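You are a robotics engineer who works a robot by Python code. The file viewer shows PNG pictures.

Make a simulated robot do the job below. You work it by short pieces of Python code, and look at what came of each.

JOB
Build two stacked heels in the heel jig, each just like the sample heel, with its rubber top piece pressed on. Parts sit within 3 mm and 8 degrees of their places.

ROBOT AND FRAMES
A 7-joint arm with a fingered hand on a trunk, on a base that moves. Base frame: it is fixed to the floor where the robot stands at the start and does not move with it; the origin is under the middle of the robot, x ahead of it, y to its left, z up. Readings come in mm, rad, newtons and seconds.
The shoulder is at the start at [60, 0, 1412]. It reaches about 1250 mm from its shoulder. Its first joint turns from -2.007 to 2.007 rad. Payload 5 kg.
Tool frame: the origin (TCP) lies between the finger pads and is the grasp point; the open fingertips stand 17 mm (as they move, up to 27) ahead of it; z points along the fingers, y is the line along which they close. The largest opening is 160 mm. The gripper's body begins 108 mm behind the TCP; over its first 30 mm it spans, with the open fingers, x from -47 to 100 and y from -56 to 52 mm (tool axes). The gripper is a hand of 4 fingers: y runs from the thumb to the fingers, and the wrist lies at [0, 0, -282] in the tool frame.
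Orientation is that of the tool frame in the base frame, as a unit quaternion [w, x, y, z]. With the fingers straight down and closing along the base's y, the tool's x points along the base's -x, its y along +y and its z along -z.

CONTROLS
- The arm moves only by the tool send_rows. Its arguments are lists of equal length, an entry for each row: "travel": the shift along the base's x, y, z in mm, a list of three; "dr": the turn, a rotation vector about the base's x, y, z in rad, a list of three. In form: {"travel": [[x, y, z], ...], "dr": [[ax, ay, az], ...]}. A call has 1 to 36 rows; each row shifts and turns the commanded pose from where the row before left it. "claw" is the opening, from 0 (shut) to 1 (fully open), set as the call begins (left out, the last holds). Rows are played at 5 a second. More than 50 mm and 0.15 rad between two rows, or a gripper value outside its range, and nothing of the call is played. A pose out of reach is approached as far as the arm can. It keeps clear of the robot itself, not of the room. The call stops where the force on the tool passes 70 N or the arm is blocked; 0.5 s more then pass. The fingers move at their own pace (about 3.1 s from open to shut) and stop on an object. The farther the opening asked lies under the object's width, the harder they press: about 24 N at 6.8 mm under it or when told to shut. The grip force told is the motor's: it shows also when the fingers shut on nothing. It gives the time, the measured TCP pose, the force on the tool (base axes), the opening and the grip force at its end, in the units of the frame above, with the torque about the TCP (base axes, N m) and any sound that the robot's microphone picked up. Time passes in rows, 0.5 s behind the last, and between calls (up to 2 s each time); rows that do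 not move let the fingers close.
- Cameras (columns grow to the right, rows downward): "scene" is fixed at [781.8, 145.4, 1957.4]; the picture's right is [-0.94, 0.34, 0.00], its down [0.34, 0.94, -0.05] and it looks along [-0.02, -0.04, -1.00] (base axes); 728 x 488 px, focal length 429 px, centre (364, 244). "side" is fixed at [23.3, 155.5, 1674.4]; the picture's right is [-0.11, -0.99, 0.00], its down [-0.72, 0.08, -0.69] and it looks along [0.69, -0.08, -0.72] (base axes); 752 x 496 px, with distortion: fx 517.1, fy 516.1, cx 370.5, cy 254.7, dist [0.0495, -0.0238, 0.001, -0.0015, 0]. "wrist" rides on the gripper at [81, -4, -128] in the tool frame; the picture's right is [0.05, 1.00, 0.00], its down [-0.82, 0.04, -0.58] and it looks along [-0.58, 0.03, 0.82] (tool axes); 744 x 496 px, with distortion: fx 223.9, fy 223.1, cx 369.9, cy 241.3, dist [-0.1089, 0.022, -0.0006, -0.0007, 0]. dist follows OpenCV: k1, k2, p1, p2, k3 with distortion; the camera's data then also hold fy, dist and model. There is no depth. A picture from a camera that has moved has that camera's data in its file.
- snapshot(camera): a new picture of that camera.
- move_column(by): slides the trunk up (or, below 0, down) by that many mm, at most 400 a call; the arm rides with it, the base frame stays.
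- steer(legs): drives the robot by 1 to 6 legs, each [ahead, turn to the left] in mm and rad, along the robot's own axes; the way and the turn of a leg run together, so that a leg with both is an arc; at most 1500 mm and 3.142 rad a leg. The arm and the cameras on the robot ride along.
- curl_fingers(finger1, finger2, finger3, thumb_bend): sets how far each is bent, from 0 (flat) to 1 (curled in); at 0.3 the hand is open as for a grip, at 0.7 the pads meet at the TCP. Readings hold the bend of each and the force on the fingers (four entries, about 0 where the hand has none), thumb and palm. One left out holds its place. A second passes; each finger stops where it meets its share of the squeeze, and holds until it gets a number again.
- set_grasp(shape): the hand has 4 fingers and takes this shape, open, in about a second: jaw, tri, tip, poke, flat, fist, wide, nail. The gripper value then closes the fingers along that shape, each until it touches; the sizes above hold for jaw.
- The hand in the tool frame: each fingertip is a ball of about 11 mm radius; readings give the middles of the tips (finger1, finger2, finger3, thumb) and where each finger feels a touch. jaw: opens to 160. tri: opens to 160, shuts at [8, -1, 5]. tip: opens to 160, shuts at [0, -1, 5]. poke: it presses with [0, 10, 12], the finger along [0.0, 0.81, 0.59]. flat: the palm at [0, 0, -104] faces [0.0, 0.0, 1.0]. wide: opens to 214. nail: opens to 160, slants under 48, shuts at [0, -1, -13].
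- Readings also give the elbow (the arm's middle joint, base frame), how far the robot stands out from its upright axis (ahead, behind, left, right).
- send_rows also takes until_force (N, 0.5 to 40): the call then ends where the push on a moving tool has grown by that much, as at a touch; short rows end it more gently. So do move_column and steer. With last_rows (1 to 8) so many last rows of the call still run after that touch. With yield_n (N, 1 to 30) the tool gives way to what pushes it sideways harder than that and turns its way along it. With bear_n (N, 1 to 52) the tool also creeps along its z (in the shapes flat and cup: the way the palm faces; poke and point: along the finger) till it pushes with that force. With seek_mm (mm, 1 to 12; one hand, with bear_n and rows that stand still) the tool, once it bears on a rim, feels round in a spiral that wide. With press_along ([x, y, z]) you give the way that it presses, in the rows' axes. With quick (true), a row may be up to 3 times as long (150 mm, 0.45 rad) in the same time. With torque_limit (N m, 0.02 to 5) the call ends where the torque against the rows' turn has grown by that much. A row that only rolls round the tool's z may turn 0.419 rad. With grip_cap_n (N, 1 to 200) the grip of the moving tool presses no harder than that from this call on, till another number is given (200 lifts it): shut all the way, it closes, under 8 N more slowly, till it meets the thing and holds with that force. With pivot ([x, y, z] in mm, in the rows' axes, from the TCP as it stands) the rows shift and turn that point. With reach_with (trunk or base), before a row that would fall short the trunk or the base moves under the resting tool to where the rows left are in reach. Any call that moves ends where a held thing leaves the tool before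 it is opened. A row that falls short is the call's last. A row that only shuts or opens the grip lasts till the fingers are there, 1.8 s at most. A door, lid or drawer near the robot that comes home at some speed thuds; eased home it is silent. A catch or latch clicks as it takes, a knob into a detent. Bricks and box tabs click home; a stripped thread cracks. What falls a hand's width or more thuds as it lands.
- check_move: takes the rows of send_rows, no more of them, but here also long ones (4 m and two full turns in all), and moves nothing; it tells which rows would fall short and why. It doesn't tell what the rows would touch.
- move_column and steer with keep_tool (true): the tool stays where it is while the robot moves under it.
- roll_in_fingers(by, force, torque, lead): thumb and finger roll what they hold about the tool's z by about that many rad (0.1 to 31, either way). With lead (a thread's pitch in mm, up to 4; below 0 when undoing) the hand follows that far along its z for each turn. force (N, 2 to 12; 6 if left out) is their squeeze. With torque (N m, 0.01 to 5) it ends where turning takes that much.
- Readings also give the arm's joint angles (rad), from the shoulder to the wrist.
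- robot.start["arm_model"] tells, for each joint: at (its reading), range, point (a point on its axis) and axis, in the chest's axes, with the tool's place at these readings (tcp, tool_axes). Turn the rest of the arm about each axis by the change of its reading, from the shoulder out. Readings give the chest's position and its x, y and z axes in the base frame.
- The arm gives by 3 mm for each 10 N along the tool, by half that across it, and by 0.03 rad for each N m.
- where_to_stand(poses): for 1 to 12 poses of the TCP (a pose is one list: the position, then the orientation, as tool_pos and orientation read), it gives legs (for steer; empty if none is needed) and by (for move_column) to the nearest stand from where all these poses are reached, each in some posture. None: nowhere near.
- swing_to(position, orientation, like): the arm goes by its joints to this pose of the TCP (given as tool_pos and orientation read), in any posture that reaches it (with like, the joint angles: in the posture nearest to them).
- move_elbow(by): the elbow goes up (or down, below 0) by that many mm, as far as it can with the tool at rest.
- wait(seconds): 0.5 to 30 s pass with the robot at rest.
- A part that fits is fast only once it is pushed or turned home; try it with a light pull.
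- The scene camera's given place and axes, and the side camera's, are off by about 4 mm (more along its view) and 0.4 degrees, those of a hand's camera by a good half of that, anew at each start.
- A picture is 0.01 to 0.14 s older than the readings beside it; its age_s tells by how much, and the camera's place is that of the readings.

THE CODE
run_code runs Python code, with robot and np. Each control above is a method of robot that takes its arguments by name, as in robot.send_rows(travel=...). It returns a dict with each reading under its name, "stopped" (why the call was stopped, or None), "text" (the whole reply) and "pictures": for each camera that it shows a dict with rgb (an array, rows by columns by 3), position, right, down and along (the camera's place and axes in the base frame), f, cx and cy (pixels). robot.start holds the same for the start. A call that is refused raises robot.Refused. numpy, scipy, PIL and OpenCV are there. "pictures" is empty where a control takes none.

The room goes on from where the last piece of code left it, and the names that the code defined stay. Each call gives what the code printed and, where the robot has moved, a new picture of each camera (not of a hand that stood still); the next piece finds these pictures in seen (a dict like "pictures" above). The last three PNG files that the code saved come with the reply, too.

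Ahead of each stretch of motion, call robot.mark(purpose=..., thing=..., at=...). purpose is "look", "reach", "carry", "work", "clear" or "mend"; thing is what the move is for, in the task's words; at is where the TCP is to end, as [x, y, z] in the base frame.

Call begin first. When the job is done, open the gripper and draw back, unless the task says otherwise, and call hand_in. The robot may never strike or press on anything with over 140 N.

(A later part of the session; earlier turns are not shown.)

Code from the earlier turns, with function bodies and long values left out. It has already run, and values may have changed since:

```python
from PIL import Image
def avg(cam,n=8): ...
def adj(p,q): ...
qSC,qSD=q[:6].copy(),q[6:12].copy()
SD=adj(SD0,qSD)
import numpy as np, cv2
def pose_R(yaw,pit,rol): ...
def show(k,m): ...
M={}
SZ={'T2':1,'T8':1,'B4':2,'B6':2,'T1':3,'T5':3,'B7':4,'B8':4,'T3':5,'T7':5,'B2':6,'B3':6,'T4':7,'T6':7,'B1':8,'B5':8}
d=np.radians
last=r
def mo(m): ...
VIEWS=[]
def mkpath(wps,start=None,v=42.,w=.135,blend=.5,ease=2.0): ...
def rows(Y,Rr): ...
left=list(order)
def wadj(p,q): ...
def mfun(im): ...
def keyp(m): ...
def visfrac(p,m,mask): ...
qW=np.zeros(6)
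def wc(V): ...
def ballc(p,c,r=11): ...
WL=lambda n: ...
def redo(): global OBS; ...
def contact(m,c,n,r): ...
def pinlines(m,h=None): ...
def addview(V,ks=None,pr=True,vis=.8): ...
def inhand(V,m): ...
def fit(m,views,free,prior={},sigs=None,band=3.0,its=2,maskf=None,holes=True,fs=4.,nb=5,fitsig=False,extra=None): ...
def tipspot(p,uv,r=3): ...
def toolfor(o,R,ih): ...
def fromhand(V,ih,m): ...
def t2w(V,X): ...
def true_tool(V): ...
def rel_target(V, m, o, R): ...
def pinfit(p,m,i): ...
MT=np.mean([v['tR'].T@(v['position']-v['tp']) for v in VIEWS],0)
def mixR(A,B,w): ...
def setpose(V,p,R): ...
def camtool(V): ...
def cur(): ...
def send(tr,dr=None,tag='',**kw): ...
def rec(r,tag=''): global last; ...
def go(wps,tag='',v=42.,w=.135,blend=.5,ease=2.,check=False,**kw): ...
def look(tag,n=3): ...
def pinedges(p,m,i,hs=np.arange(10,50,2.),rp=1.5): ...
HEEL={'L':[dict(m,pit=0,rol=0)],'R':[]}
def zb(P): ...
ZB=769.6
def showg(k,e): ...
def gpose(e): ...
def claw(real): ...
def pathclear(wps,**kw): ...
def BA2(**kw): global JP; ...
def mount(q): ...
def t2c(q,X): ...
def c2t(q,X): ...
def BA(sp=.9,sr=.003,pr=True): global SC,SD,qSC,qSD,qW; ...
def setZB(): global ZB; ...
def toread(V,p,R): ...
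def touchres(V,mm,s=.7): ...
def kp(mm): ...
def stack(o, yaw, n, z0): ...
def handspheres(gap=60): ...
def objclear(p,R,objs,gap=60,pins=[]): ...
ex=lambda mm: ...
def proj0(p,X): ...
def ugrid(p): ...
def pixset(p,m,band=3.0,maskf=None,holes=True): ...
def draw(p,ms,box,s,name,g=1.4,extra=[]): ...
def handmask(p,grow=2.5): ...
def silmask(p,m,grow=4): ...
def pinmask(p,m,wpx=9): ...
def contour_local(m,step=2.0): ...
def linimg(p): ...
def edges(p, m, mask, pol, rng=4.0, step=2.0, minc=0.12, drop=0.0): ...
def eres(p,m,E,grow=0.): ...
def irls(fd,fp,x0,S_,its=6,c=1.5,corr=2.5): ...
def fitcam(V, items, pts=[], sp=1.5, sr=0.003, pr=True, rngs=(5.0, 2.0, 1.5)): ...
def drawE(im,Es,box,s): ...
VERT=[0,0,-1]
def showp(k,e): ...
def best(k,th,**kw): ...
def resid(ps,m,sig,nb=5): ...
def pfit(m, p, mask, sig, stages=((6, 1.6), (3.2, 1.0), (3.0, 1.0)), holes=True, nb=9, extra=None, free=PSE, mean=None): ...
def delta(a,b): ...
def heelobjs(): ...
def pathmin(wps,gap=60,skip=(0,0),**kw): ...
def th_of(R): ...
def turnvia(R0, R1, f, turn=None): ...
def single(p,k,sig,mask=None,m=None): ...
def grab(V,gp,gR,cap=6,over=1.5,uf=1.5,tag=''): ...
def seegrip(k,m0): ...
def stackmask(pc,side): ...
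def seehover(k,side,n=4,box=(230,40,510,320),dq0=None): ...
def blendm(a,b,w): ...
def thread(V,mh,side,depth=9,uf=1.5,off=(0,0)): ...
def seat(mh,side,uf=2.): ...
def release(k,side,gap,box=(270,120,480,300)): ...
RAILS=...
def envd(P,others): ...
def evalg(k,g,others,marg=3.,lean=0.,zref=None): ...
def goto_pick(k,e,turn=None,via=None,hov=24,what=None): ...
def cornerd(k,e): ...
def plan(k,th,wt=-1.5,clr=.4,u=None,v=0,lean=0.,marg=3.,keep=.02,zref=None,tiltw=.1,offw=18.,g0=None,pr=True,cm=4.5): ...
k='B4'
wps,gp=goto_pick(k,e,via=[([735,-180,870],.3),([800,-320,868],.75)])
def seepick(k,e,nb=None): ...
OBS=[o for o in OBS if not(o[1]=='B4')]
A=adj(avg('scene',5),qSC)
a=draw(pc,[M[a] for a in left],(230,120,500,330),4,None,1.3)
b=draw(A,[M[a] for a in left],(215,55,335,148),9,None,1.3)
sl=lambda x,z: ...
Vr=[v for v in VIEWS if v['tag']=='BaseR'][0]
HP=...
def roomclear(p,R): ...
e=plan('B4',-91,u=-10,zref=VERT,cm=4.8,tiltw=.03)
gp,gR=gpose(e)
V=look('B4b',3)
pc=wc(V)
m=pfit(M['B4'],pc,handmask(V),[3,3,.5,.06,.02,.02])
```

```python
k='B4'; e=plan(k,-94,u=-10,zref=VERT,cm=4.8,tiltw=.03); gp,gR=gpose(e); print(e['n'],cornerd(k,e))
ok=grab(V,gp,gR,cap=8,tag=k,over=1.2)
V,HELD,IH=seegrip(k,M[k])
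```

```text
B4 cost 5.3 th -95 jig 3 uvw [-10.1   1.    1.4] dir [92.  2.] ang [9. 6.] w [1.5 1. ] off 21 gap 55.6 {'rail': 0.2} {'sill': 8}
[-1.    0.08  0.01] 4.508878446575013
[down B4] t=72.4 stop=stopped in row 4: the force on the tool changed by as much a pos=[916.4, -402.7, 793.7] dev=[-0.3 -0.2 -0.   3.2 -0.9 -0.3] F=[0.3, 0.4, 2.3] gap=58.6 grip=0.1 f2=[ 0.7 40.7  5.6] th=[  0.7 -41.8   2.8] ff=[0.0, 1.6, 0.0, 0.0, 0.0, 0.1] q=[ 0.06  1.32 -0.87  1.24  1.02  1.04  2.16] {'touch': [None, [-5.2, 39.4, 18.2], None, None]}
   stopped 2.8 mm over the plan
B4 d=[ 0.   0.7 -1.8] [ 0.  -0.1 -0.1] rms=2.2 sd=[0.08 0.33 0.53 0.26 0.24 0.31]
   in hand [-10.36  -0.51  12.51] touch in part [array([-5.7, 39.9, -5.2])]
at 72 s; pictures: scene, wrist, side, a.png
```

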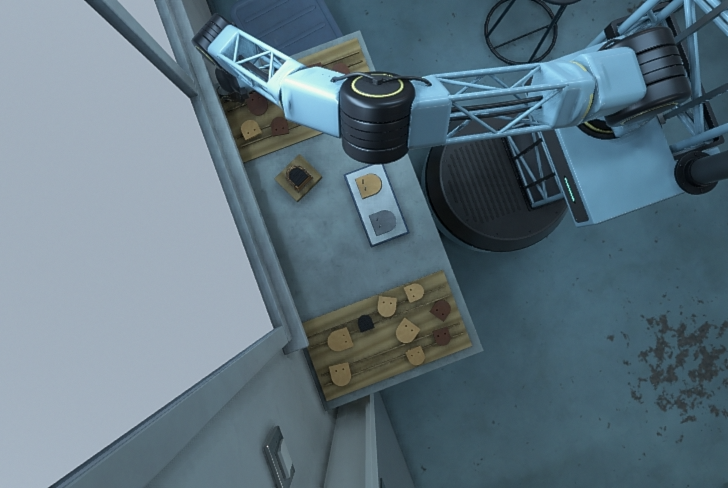

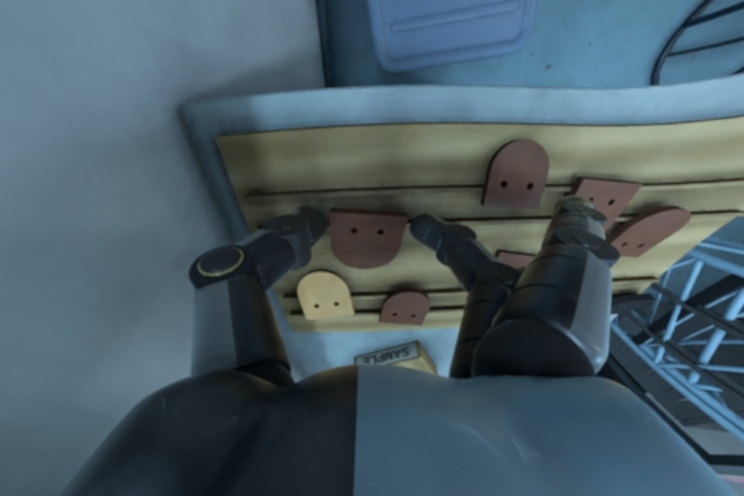

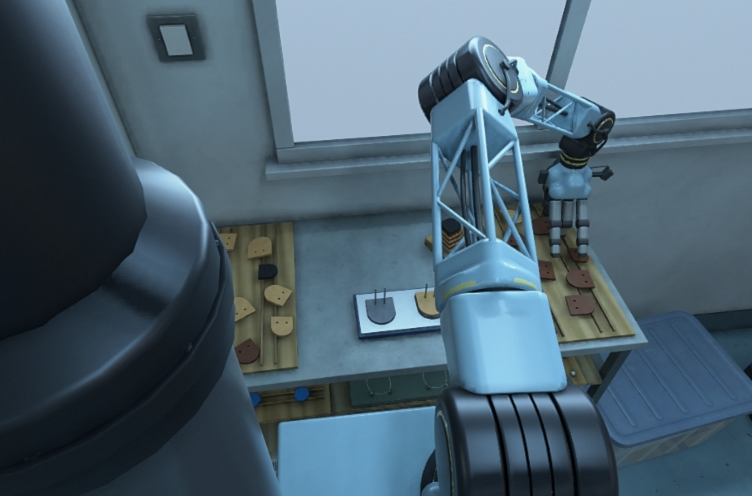

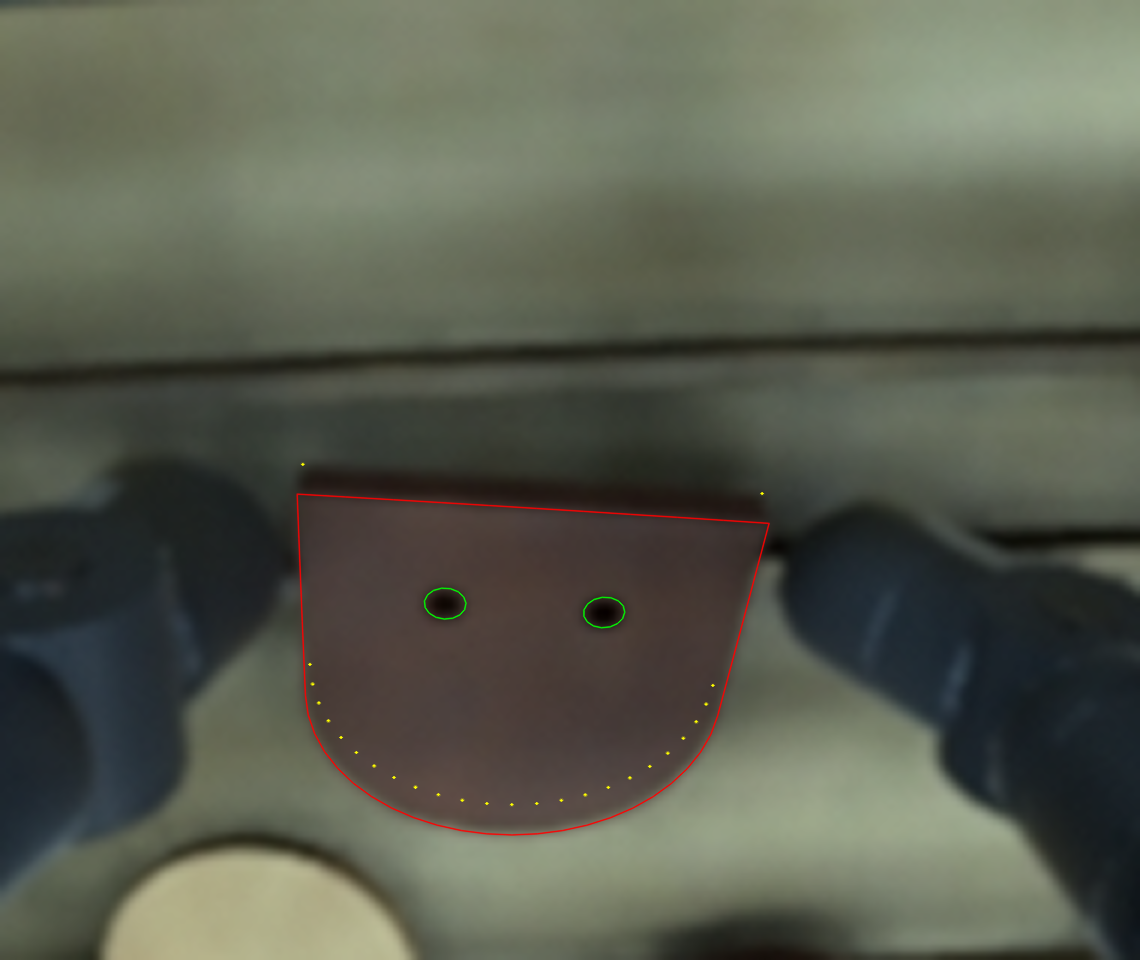

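```python
print(t2w(V,V['touch'][1]),RAILS[6]+.0113*280)
send([[0,-.6,.8],[0,-.7,0]],[[0,0,d(1.4)]]*2,tag='sidestep')
z0=cur()[0][2]
send([[0,0,-2.5],[0,0,-2],[0,0,-1.5],[0,0,-1]],tag='down',until_force=1.5); print(z0-cur()[0][2])
def shut(cap):
    send([[0,0,0]],tag='close',claw=0,grip_cap_n=cap); ft=np.array(last['fingertips']); t=last.get('touch')
    if t and t[1] and t[3]: print('   touch angles',[round(float(np.degrees(np.arctan2(t[i][2]-c,r_)))) for i,c,r_ in((1,6.,8.6),(3,4.3,10))])
if z0-cur()[0][2]>4: shut(8)
V,HELD,IH=seegrip(k,M[k])
```

```text
[ 878.08 -393.06  775.21] -391.7959508950824
[sidestep] t=73.3 stop=None pos=[916.3, -402.6, 794.7] dev=[-0.5  1.1  0.2  1.6  4.   0.5] F=[0.1, 0.0, 1.0] gap=57.5 grip=0.0 f2=[ 0.2 41.1  6.4] th=[  0.7 -41.8   2.8] ff=[0.0, 0.6, 0.0, 0.1, 0.0, 0.0] q=[ 0.07  1.31 -0.86  1.24  1.01  1.04  2.12] {'touch': [None, [-6.4, 39.5, 18.6], None, None]}
[down] t=74.8 stop=stopped in row 4: the force on the tool changed by as much a pos=[917.0, -403.8, 789.3] dev=[ 0.3 -0.4 -0.   1.1  2.8  0.3] F=[1.0, -1.8, 2.8] gap=57.5 grip=0.0 f2=[-0.1 38.5  6.8] th=[  0.7 -41.8   2.8] ff=[0.0, 2.0, 0.0, 0.0, 0.0, 0.1] q=[ 0.07  1.32 -0.86  1.24  1.01  1.03  2.12] {'touch': [None, [-7.4, 38.2, 14.5], None, None]}
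5.250592279249645
[close] t=76.1 stop=None pos=[917.2, -403.3, 789.3] dev=[ 0.4  0.2 -0.   0.8  1.9  3.1] F=[-0.2, -1.3, 1.3] gap=51.8 grip=8.4 f2=[ 0.1 35.8  5.4] th=[ -0.4 -38.2   3.8] ff=[0.0, 8.7, 0.1, 0.0, 6.6, 0.1] q=[ 0.07  1.32 -0.86  1.24  1.01  1.03  2.12] {'mean force': [-0.78, -1.11, 1.36], 'touch': [None, [-0.8, 30.7, 8.0], None, [-0.9, -27.8, 4.3]]}
   touch angles [13, 0]
B4 d=[-0.3  0.8 -0.9] [0.2 0.3 0.4] rms=1.2 sd=[0.09 0.34 0.52 0.27 0.22 0.28]
   in hand [-11.67  -0.62   7.07] touch in part [array([-13.1,  30.4,  -2.2]), array([ -8.8, -28. ,   0.5])]
at 76 s; pictures: scene, wrist, side, a.png
```

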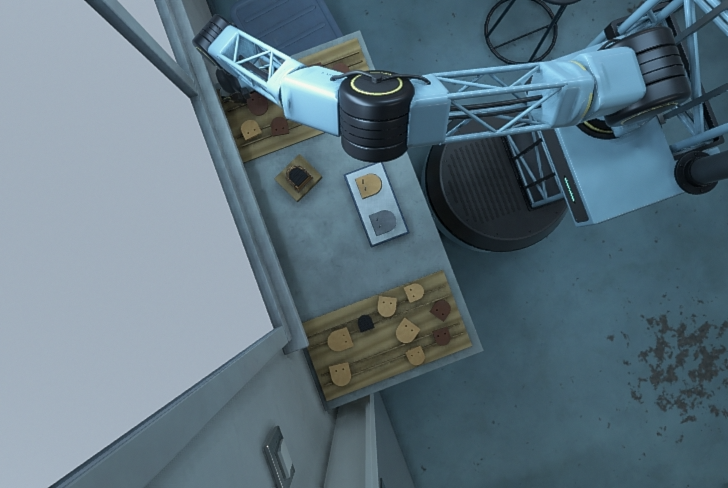

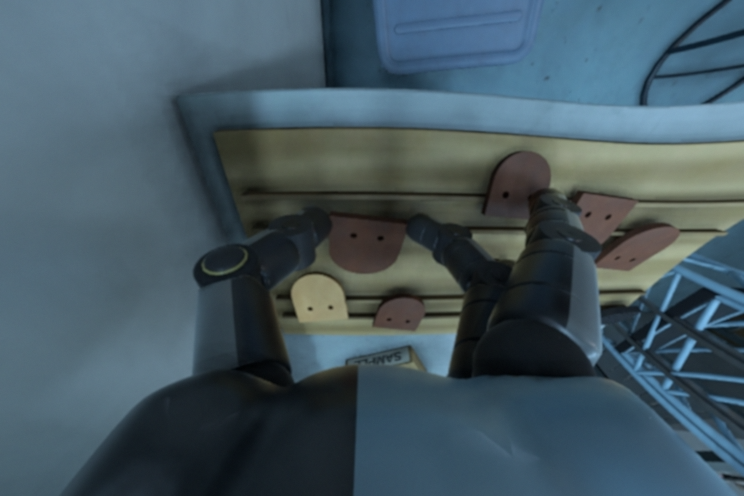

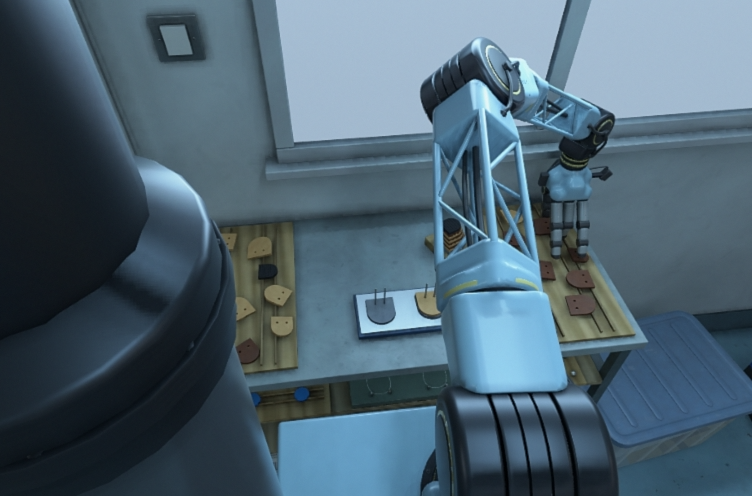

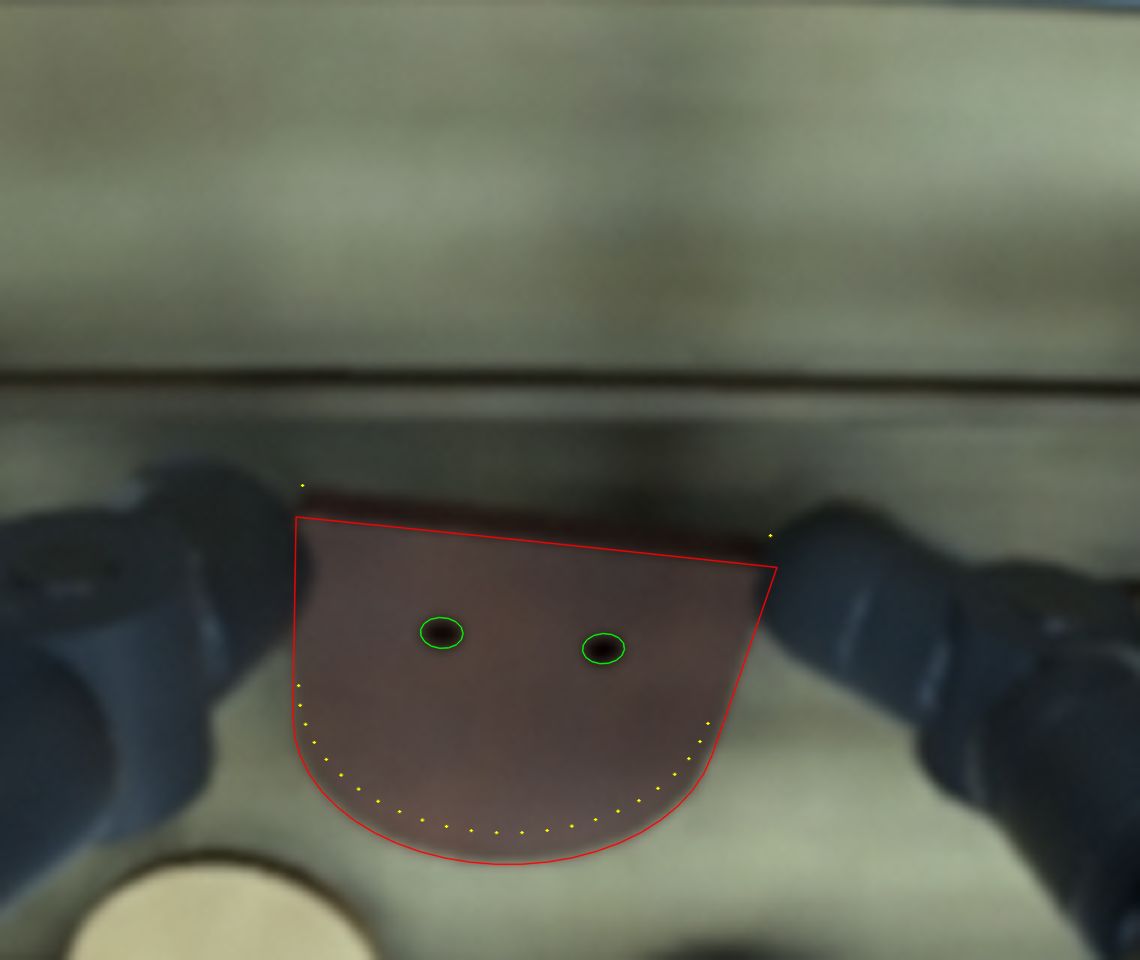

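```python
import inspect
print(left, k, HELD, IH)
print(cur())
```

```text
['T2', 'B4', 'B6', 'T1', 'T5', 'B7', 'B8', 'T3', 'T7', 'B2', 'B3', 'T4', 'T6', 'B1', 'B5', 'RubL', 'RubR'] B4 {'x': np.float64(918.039495771093), 'y': np.float64(-391.2105346615274), 'z': np.float64(781.3978232724348), 'yaw': np.float64(1.4544349428837906), 'pit': np.float64(0.1628048488856702), 'rol': np.float64(-0.017967875198648262), 'W': 55.75, 'L': 61.39, 'a': 15.8, 't': 5.9, 'e': 1, 'rms': 1.1764124377169003, 'sigs': [0.4, 0.5], 'rh': 2.6, 'sd': array([0.09, 0.34, 0.52, 0.  , 0.  , 0.  ])} (array([-11.67,  -0.62,   7.07]), array([[-0.98, -0.08, -0.16],
       [-0.08,  1.  ,  0.02],
       [ 0.16,  0.03, -0.99]]))
(array([ 916.87, -403.69,  789.13]), array([[-0.03, -1.  , -0.01],
       [-1.  ,  0.03,  0.  ],
       [-0.  ,  0.01, -1.  ]]))
at 76 s; pictures: none, as the robot has not moved
```

```python
side='R'; hb=HEEL[side][0]
hp,hR=toolfor(np.array([hb['x'],hb['y'],hb['z']+53.5+6+6]),pose_R(hb['yaw'],0,0),IH)
print(hp,th_of(hR),hR.round(2))
p,R=cur()
wps=[(p+[-2,0,16],R),(p+[-45,15,45],turnvia(R,hR,.08)),(np.array([800,-320,872.]),turnvia(R,hR,.4)),(np.array([738,-180,876.]),turnvia(R,hR,.8)),(hp+[0,-8,20],hR),(hp,hR)]
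c=pathmin(wps,gap=56,blend=.7)
print(c.round(0).T)
Y,Rr=mkpath(wps,None,42,.135,.7,2.); tr,dr=rows(Y,Rr); print(Y.round(0)); print(robot.check_move(travel=tr,dr=dr)['text'])
```

```text
[730.86 -54.53 854.28] 5.4900336284531095 [[ 0.98  0.1  -0.16]
 [ 0.09 -0.99 -0.03]
 [-0.16  0.02 -0.99]]
rows 17 sample 77.0 heels [281. 281. 281. 284.  27.  21.  20.  21.] 27.0 room 10.0
[[194. 197. 207. 197. 177. 159. 143. 127. 105.  87.  78.  79.  85.  96. 114.  99.  82.  77.]
 [281. 281. 281. 284. 287. 285. 260. 235. 206. 175. 145. 113.  83.  54.  27.  21.  20.  21.]
 [ 10.  10.  26.  51.  56.  65.  79.  97. 103. 105. 109. 114. 121. 124. 126. 127. 125. 124.]]
[[ 917. -404.  789.]
 [ 913. -403.  796.]
 [ 897. -398.  816.]
 [ 871. -385.  834.]
 [ 852. -370.  845.]
 [ 835. -353.  854.]
 [ 818. -337.  863.]
 [ 802. -319.  870.]
 [ 789. -295.  873.]
 [ 777. -269.  873.]
 [ 766. -243.  874.]
 [ 754. -217.  875.]
 [ 743. -190.  876.]
 [ 737. -156.  876.]
 [ 734. -117.  875.]
 [ 732.  -79.  873.]
 [ 731.  -59.  861.]
 [ 731.  -55.  854.]]
every row is in reach
fingertips at the last pose, as now bent (base frame): [[772.0, -162.0, 854.0], [734.0, -90.0, 848.0], [713.0, -167.0, 863.0], [727.0, -17.0, 849.0]]
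at 76 s; pictures: scene, wrist, side
```

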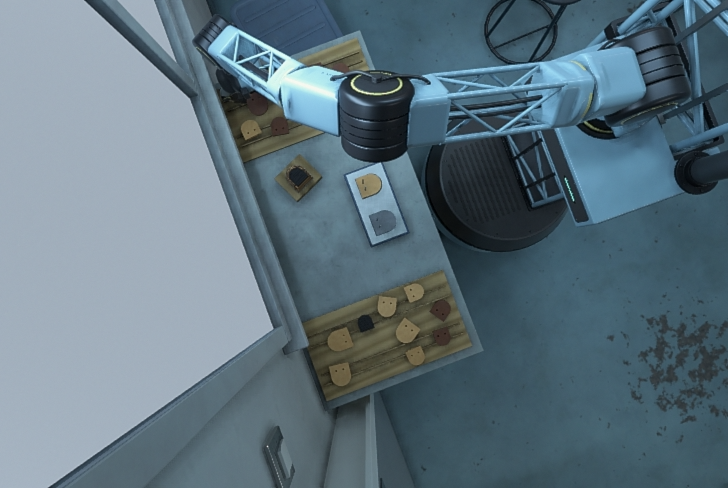

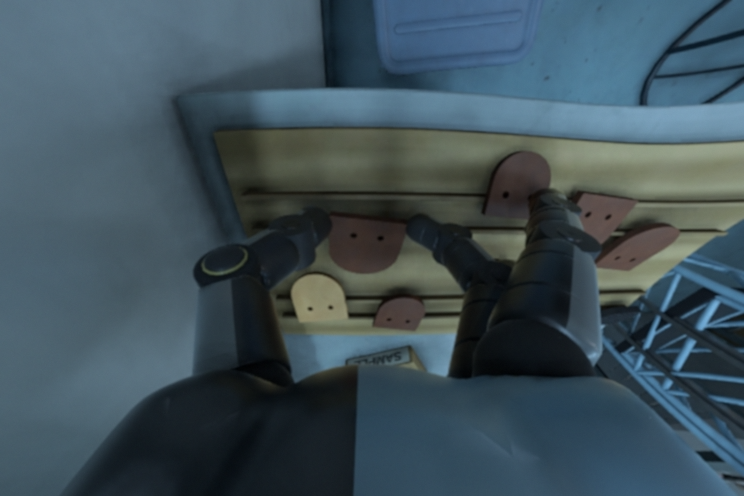

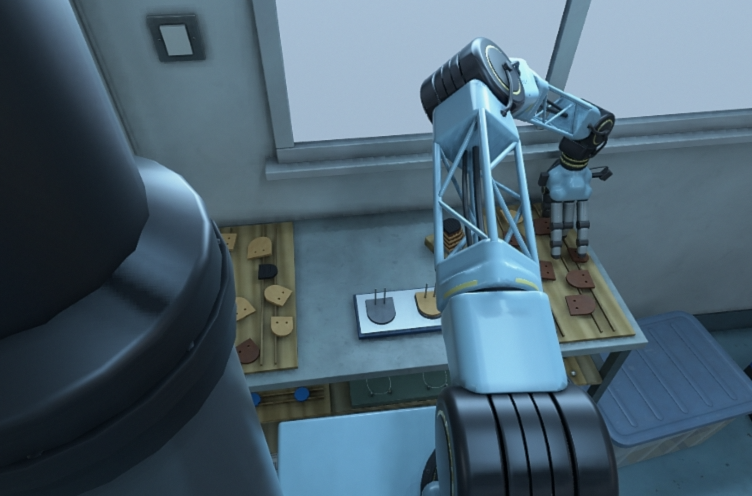

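```python
robot.mark(purpose='carry',thing='second lift (brown) to the right heel',at=[731,-55,812])
wps=[(p+[-2,0,22],R),(p+[-45,15,48],turnvia(R,hR,.08)),(np.array([800,-320,872.]),turnvia(R,hR,.4)),(np.array([738,-180,880.]),turnvia(R,hR,.8)),(hp+[0,-8,24],hR),(hp+[0,0,5],hR)]
r=go(wps,'carry B4',blend=.6); left.remove('B4')
V,mh=seehover('B4','R')
```

```text
[carry B4] t=80.0 stop=None pos=[733.3, -54.6, 857.7] dev=[ 2.4 -0.1 -1.6  8.8  2.4 -3.6] F=[0.3, 0.6, -0.9] gap=51.5 grip=7.9 f2=[ 0.1 35.8  5.4] th=[ -0.4 -38.2   3.8] ff=[0.1, 6.8, 0.1, 0.0, 6.8, 0.0] q=[-0.39  0.82 -0.59  2.03  0.64  0.67  0.85] {'touch': [None, [1.1, 28.3, 5.9], None, [-0.5, -28.2, 5.1]]}
dq [ 2.3   0.07  0.27  0.25 -0.49 -1.6  -0.28] +- [0.62 0.68 0.45 2.36 2.33 1.15] rms 0.48 [174]
held d=[-0.3  0.1 -1. ] [-0.2  3.  -0.1] rms=5.4 sd=[0.14 0.04 0.15 0.11 0.13 0.12]
held x=721.1 y=-54.7 z=852.7 W=55.8 L=61.4 a=15.8 t=5.9 yaw=-179.6 pit=2.9 rol=-0.3 e=1.00 rms=5.4 [0.4 0.5]
at 80 s; pictures: scene, wrist, side, a.png
```

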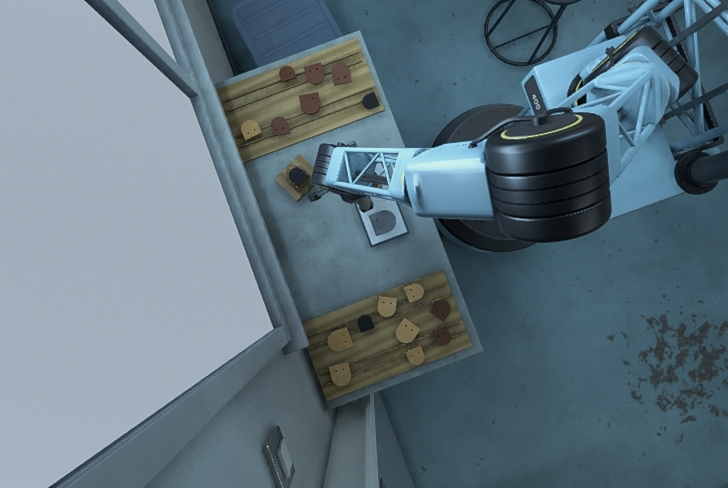

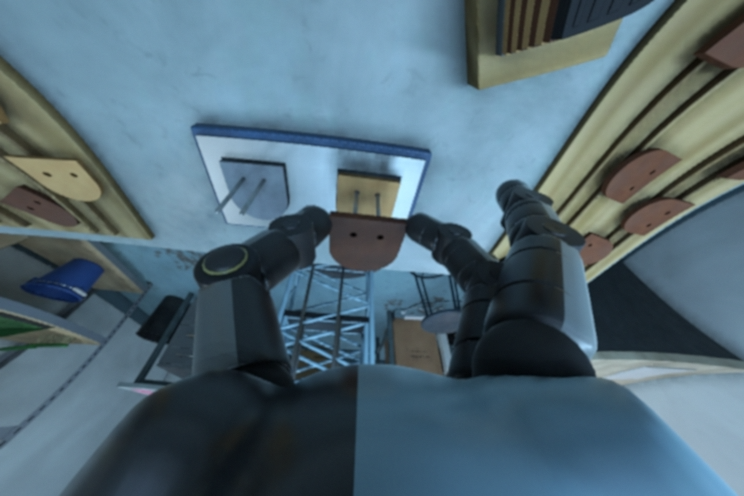

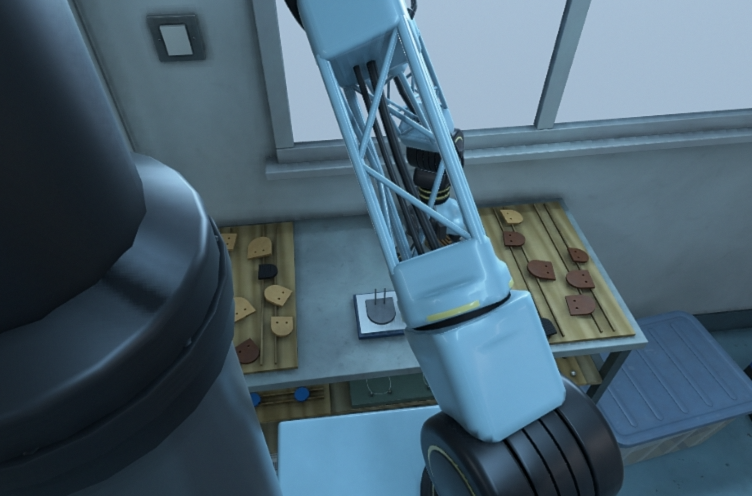

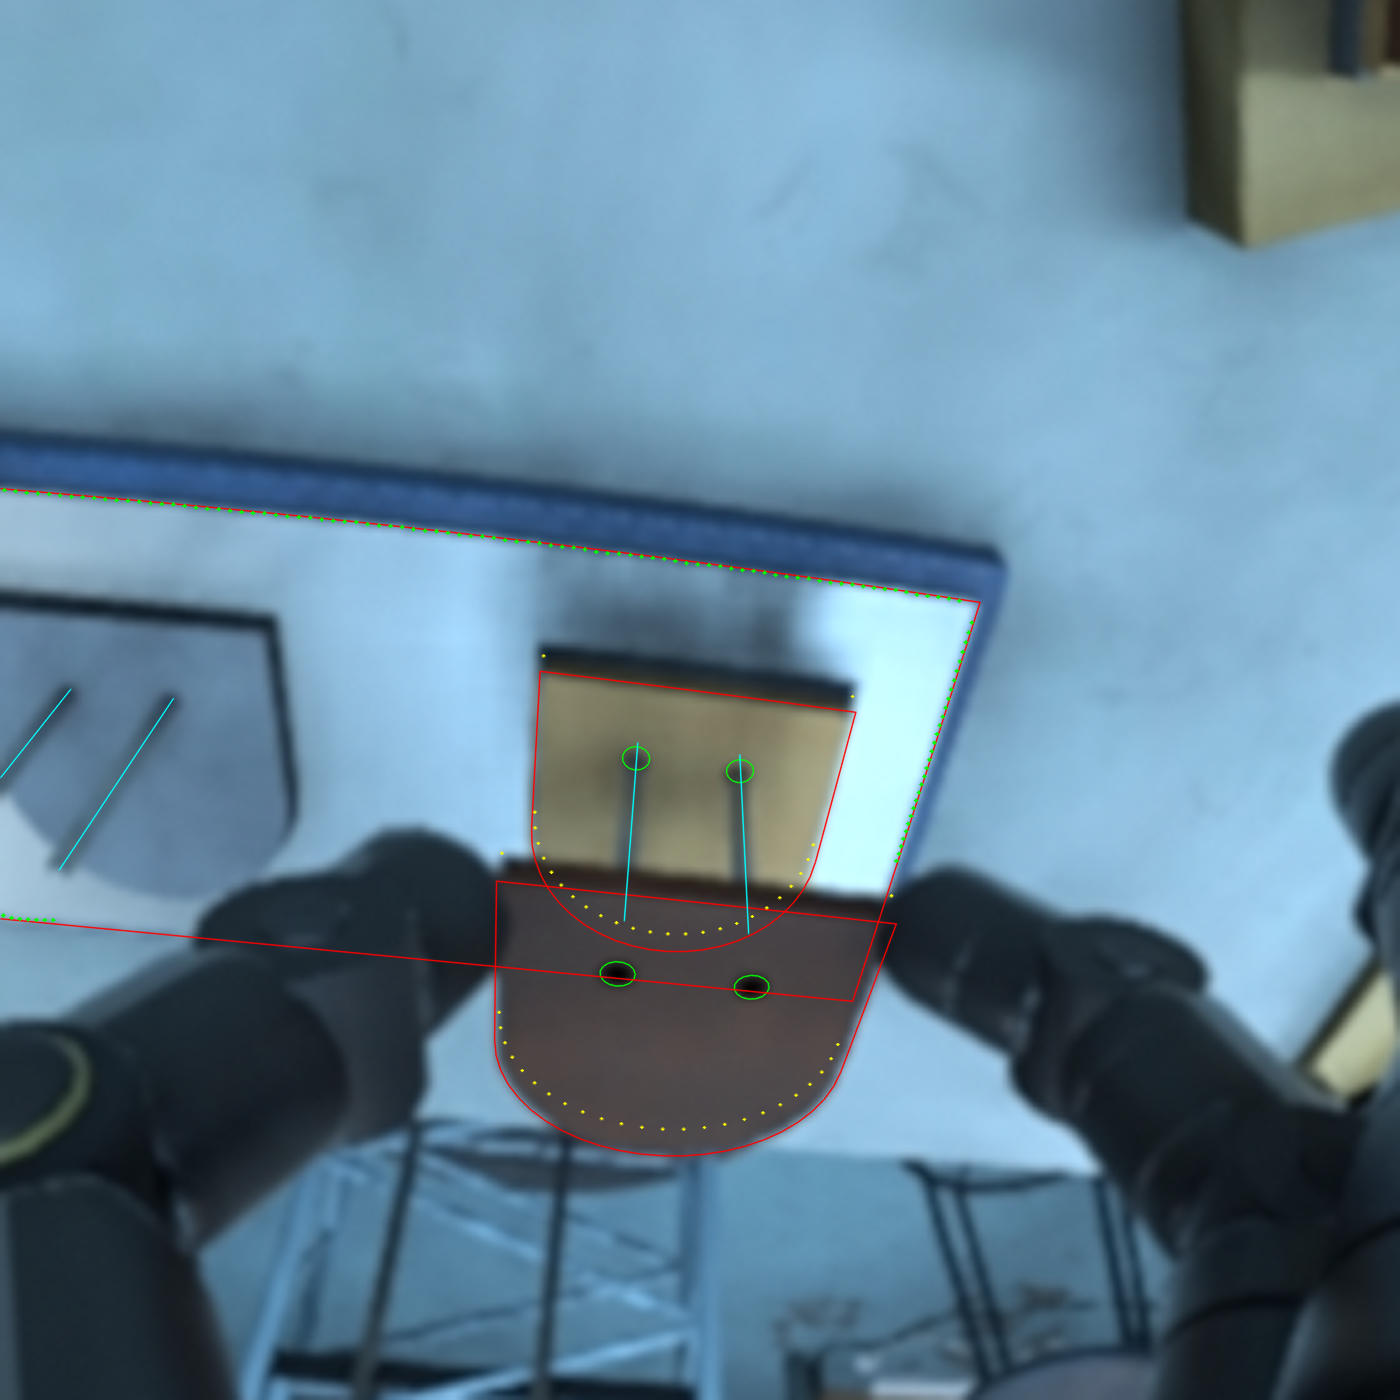

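```python
mh=blendm(fromhand(V,IH,HELD),mh,.5); show('use',mh)
r=thread(V,mh,'R',depth=12)
IH=inhand(V,mh); HELD=mh
V,mh=seehover('B4','R',dq0=V['dq'])
```

```text
use x=721.2 y=-54.8 z=853.2 W=55.8 L=61.4 a=15.8 t=5.9 yaw=-179.5 pit=1.4 rol=-0.3 e=1.00 rms=1.2 [0.4 0.5]
   corr [-2.9 -0.4 -7.9] [-0.3  1.4  0.3]
[thread] t=82.3 stop=None pos=[727.4, -54.1, 835.5] dev=[-1.4  0.7 -0.6  1.8 -4.1  3.4] F=[0.4, 0.5, -0.9] gap=51.5 grip=7.7 f2=[ 0.1 35.8  5.4] th=[ -0.4 -38.2   3.8] ff=[0.1, 6.9, 0.1, 0.0, 6.8, 0.1] q=[-0.39  0.86 -0.58  2.02  0.65  0.66  0.83] {'touch': [None, [0.8, 27.9, 6.1], None, [-0.8, -28.0, 5.4]]}
   bottom is 12.2 below the pin tips
dq [ 1.37  0.2   0.97  0.26 -2.23  1.09 -0.06] +- [0.56 0.65 0.47 2.36 2.41 1.22] rms 0.50 [160]
held d=[-0.5  0.  -1. ] [-0.3  0.8  0.4] rms=5.0 sd=[0.13 0.05 0.14 0.13 0.1  0.13]
held x=716.4 y=-54.8 z=830.0 W=55.8 L=61.4 a=15.8 t=5.9 yaw=-179.1 pit=1.0 rol=0.4 e=1.00 rms=5.0 [0.4 0.5]
at 82 s; pictures: scene, wrist, side, a.png
```

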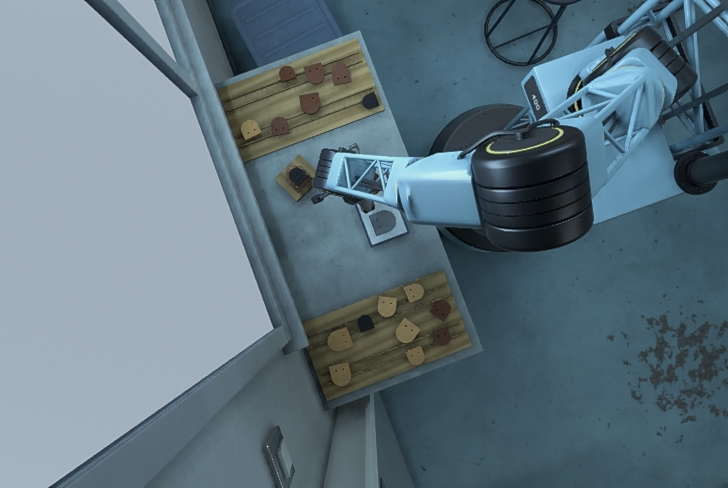

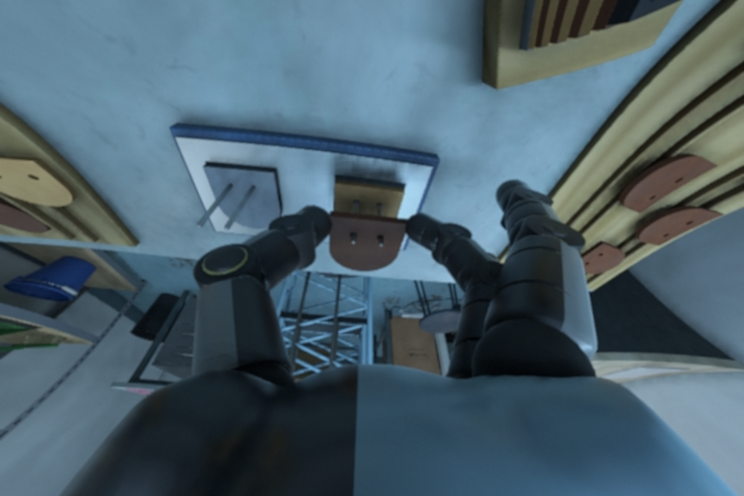

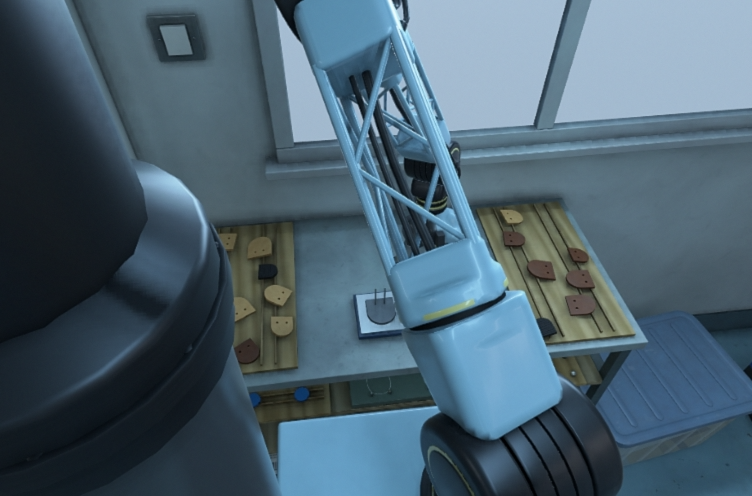

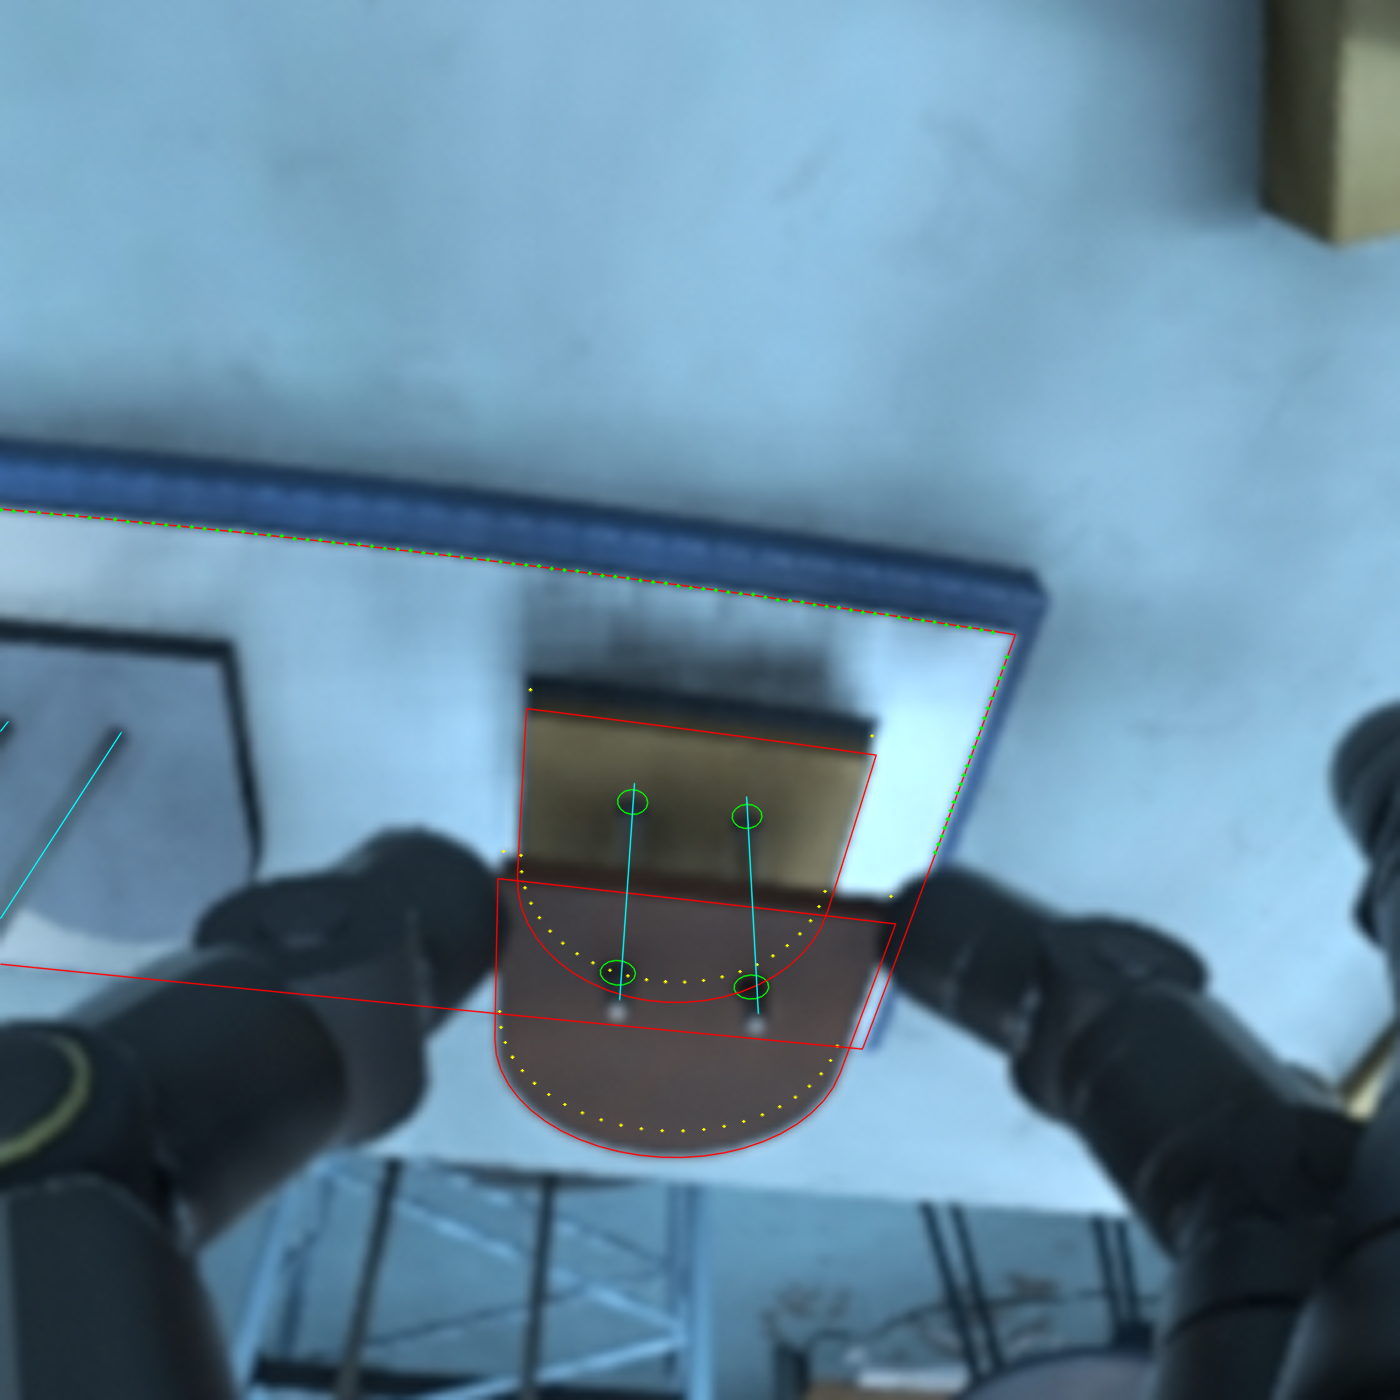

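```python
mh=blendm(fromhand(V,IH,HELD),mh,.5); rest=seat(mh,'R')
print(last['force'])
```

```text
[seat] t=84.9 stop=stopped in row 10: the force on the tool changed by as much  pos=[726.9, -54.7, 801.9] dev=[-1.2 -0.5  0.   1.5 -1.8  2. ] F=[-1.0, 1.2, 1.7] gap=51.2 grip=8.4 f2=[ 0.1 35.8  5.4] th=[ -0.4 -38.2   3.8] ff=[0.0, 7.0, 0.1, 0.0, 7.0, 0.0] q=[-0.36  0.91 -0.53  2.    0.69  0.61  0.81] {'touch': [None, [0.6, 27.6, 6.4], None, [-1.2, -28.7, 5.4]]}
   1.4 over the seat
[-1.0, 1.2, 1.7]
at 85 s; pictures: scene, wrist, side
```

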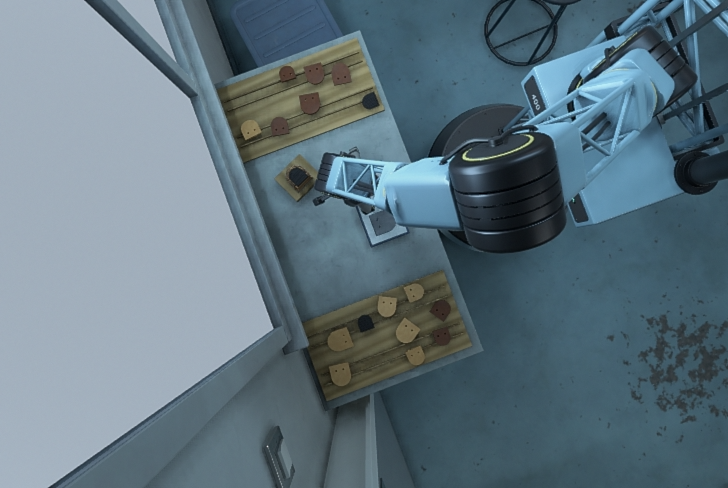

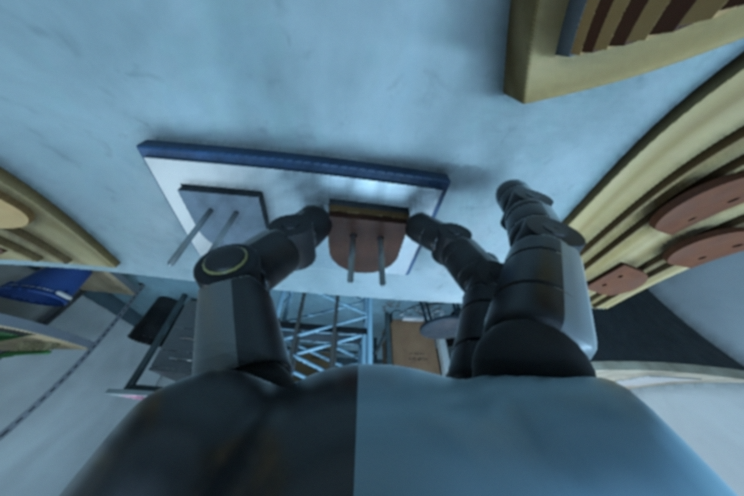

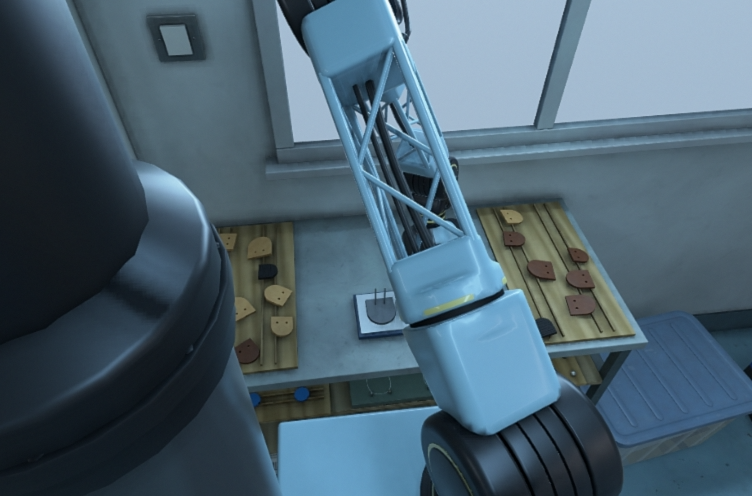

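```python
V,m=release('B4','R',68)
print({k:[round(M[k][a],1) for a in 'xyz']+[round(np.degrees(M[k][a])) for a in ('yaw','pit','rol')]+[round(M[k]['W'],1),round(M[k]['L'],1)] for k in left})
print(RAILS,ZB)
```

```text
[open] t=86.4 stop=None pos=[726.9, -54.6, 801.5] dev=[-0.9 -0.3 -0.4  1.  -1.3  1.4] F=[-0.4, 0.1, 0.6] gap=63.8 grip=0.0 f2=[-0.2 41.3  6.2] th=[ -0.1 -45.1   3.9] ff=[0.1, 0.0, 0.1, 0.1, 0.0, 0.0] q=[-0.36  0.91 -0.53  2.    0.69  0.61  0.81] {'mean force': [-0.03, 0.16, 0.43]}
dq [ 1.98  0.08  0.14 -0.75 -2.57 -0.12 -0.02] +- [0.48 0.56 0.4  2.06 2.3  1.27] rms 0.59 [169]
placed d=[0.3 0.5 0.3] [ 0.5 -1.7  1.6] rms=6.8 sd=[0.14 0.05 0.13 0.11 0.16 0.24]
{'T2': [np.float64(909.0), np.float64(318.3), np.float64(781.6), 0, 0, -11, 57.9, 64.1], 'B6': [np.float64(778.1), np.float64(-343.2), np.float64(778.7), 80, -8, 2, 55.8, 61.4], 'T1': [np.float64(950.6), np.float64(393.8), np.float64(782.6), 84, 0, 0, 53.5, 58.7], 'T5': [np.float64(734.3), np.float64(351.8), np.float64(778.9), 34, -4, 5, 53.5, 58.7], 'B7': [np.float64(739.4), np.float64(-415.1), np.float64(782.7), 86, -1, -1, 51.3, 56.0], 'B8': [np.float64(672.4), np.float64(-368.9), np.float64(778.6), -97, -10, 2, 51.3, 56.0], 'T3': [np.float64(767.2), np.float64(266.7), np.float64(780.2), 63, -11, 5, 49.1, 53.4], 'T7': [np.float64(961.0), np.float64(-308.7), np.float64(783.8), -82, 13, 2, 49.1, 53.4], 'B2': [np.float64(639.6), np.float64(340.2), np.float64(775.5), -145, -1, 1, 46.9, 50.7], 'B3': [np.float64(883.8), np.float64(-288.3), np.float64(782.5), -99, 1, 0, 46.9, 50.7], 'T4': [np.float64(743.2), np.float64(422.6), np.float64(782.5), 95, 12, 0, 44.8, 48.0], 'T6': [np.float64(693.3), np.float64(264.5), np.float64(780.5), -179, 1, -11, 44.8, 48.0], 'B1': [np.float64(657.3), np.float64(398.3), np.float64(782.7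), 88, -1, 0, 42.5, 45.3], 'B5': [np.float64(813.6), np.float64(-427.5), np.float64(782.2), -93, 12, -1, 42.5, 45.3], 'RubL': [np.float64(842.3), np.float64(302.1), np.float64(784.7), -91, 1, -1, 40.5, 42.7], 'RubR': [np.float64(615.7), np.float64(-277.1), np.float64(782.5), 5, -1, -17, 40.5, 42.7]}
[np.float64(415.8923460822524), np.float64(387.59234608225245), np.float64(305.69234608225236), np.float64(277.4923460822524), np.float64(-286.25995089508245), np.float64(-314.4599508950824), np.float64(-394.9599508950824), np.float64(-423.25995089508245)] 769.2042736506537
at 86 s; pictures: scene, wrist, side, a.png
```

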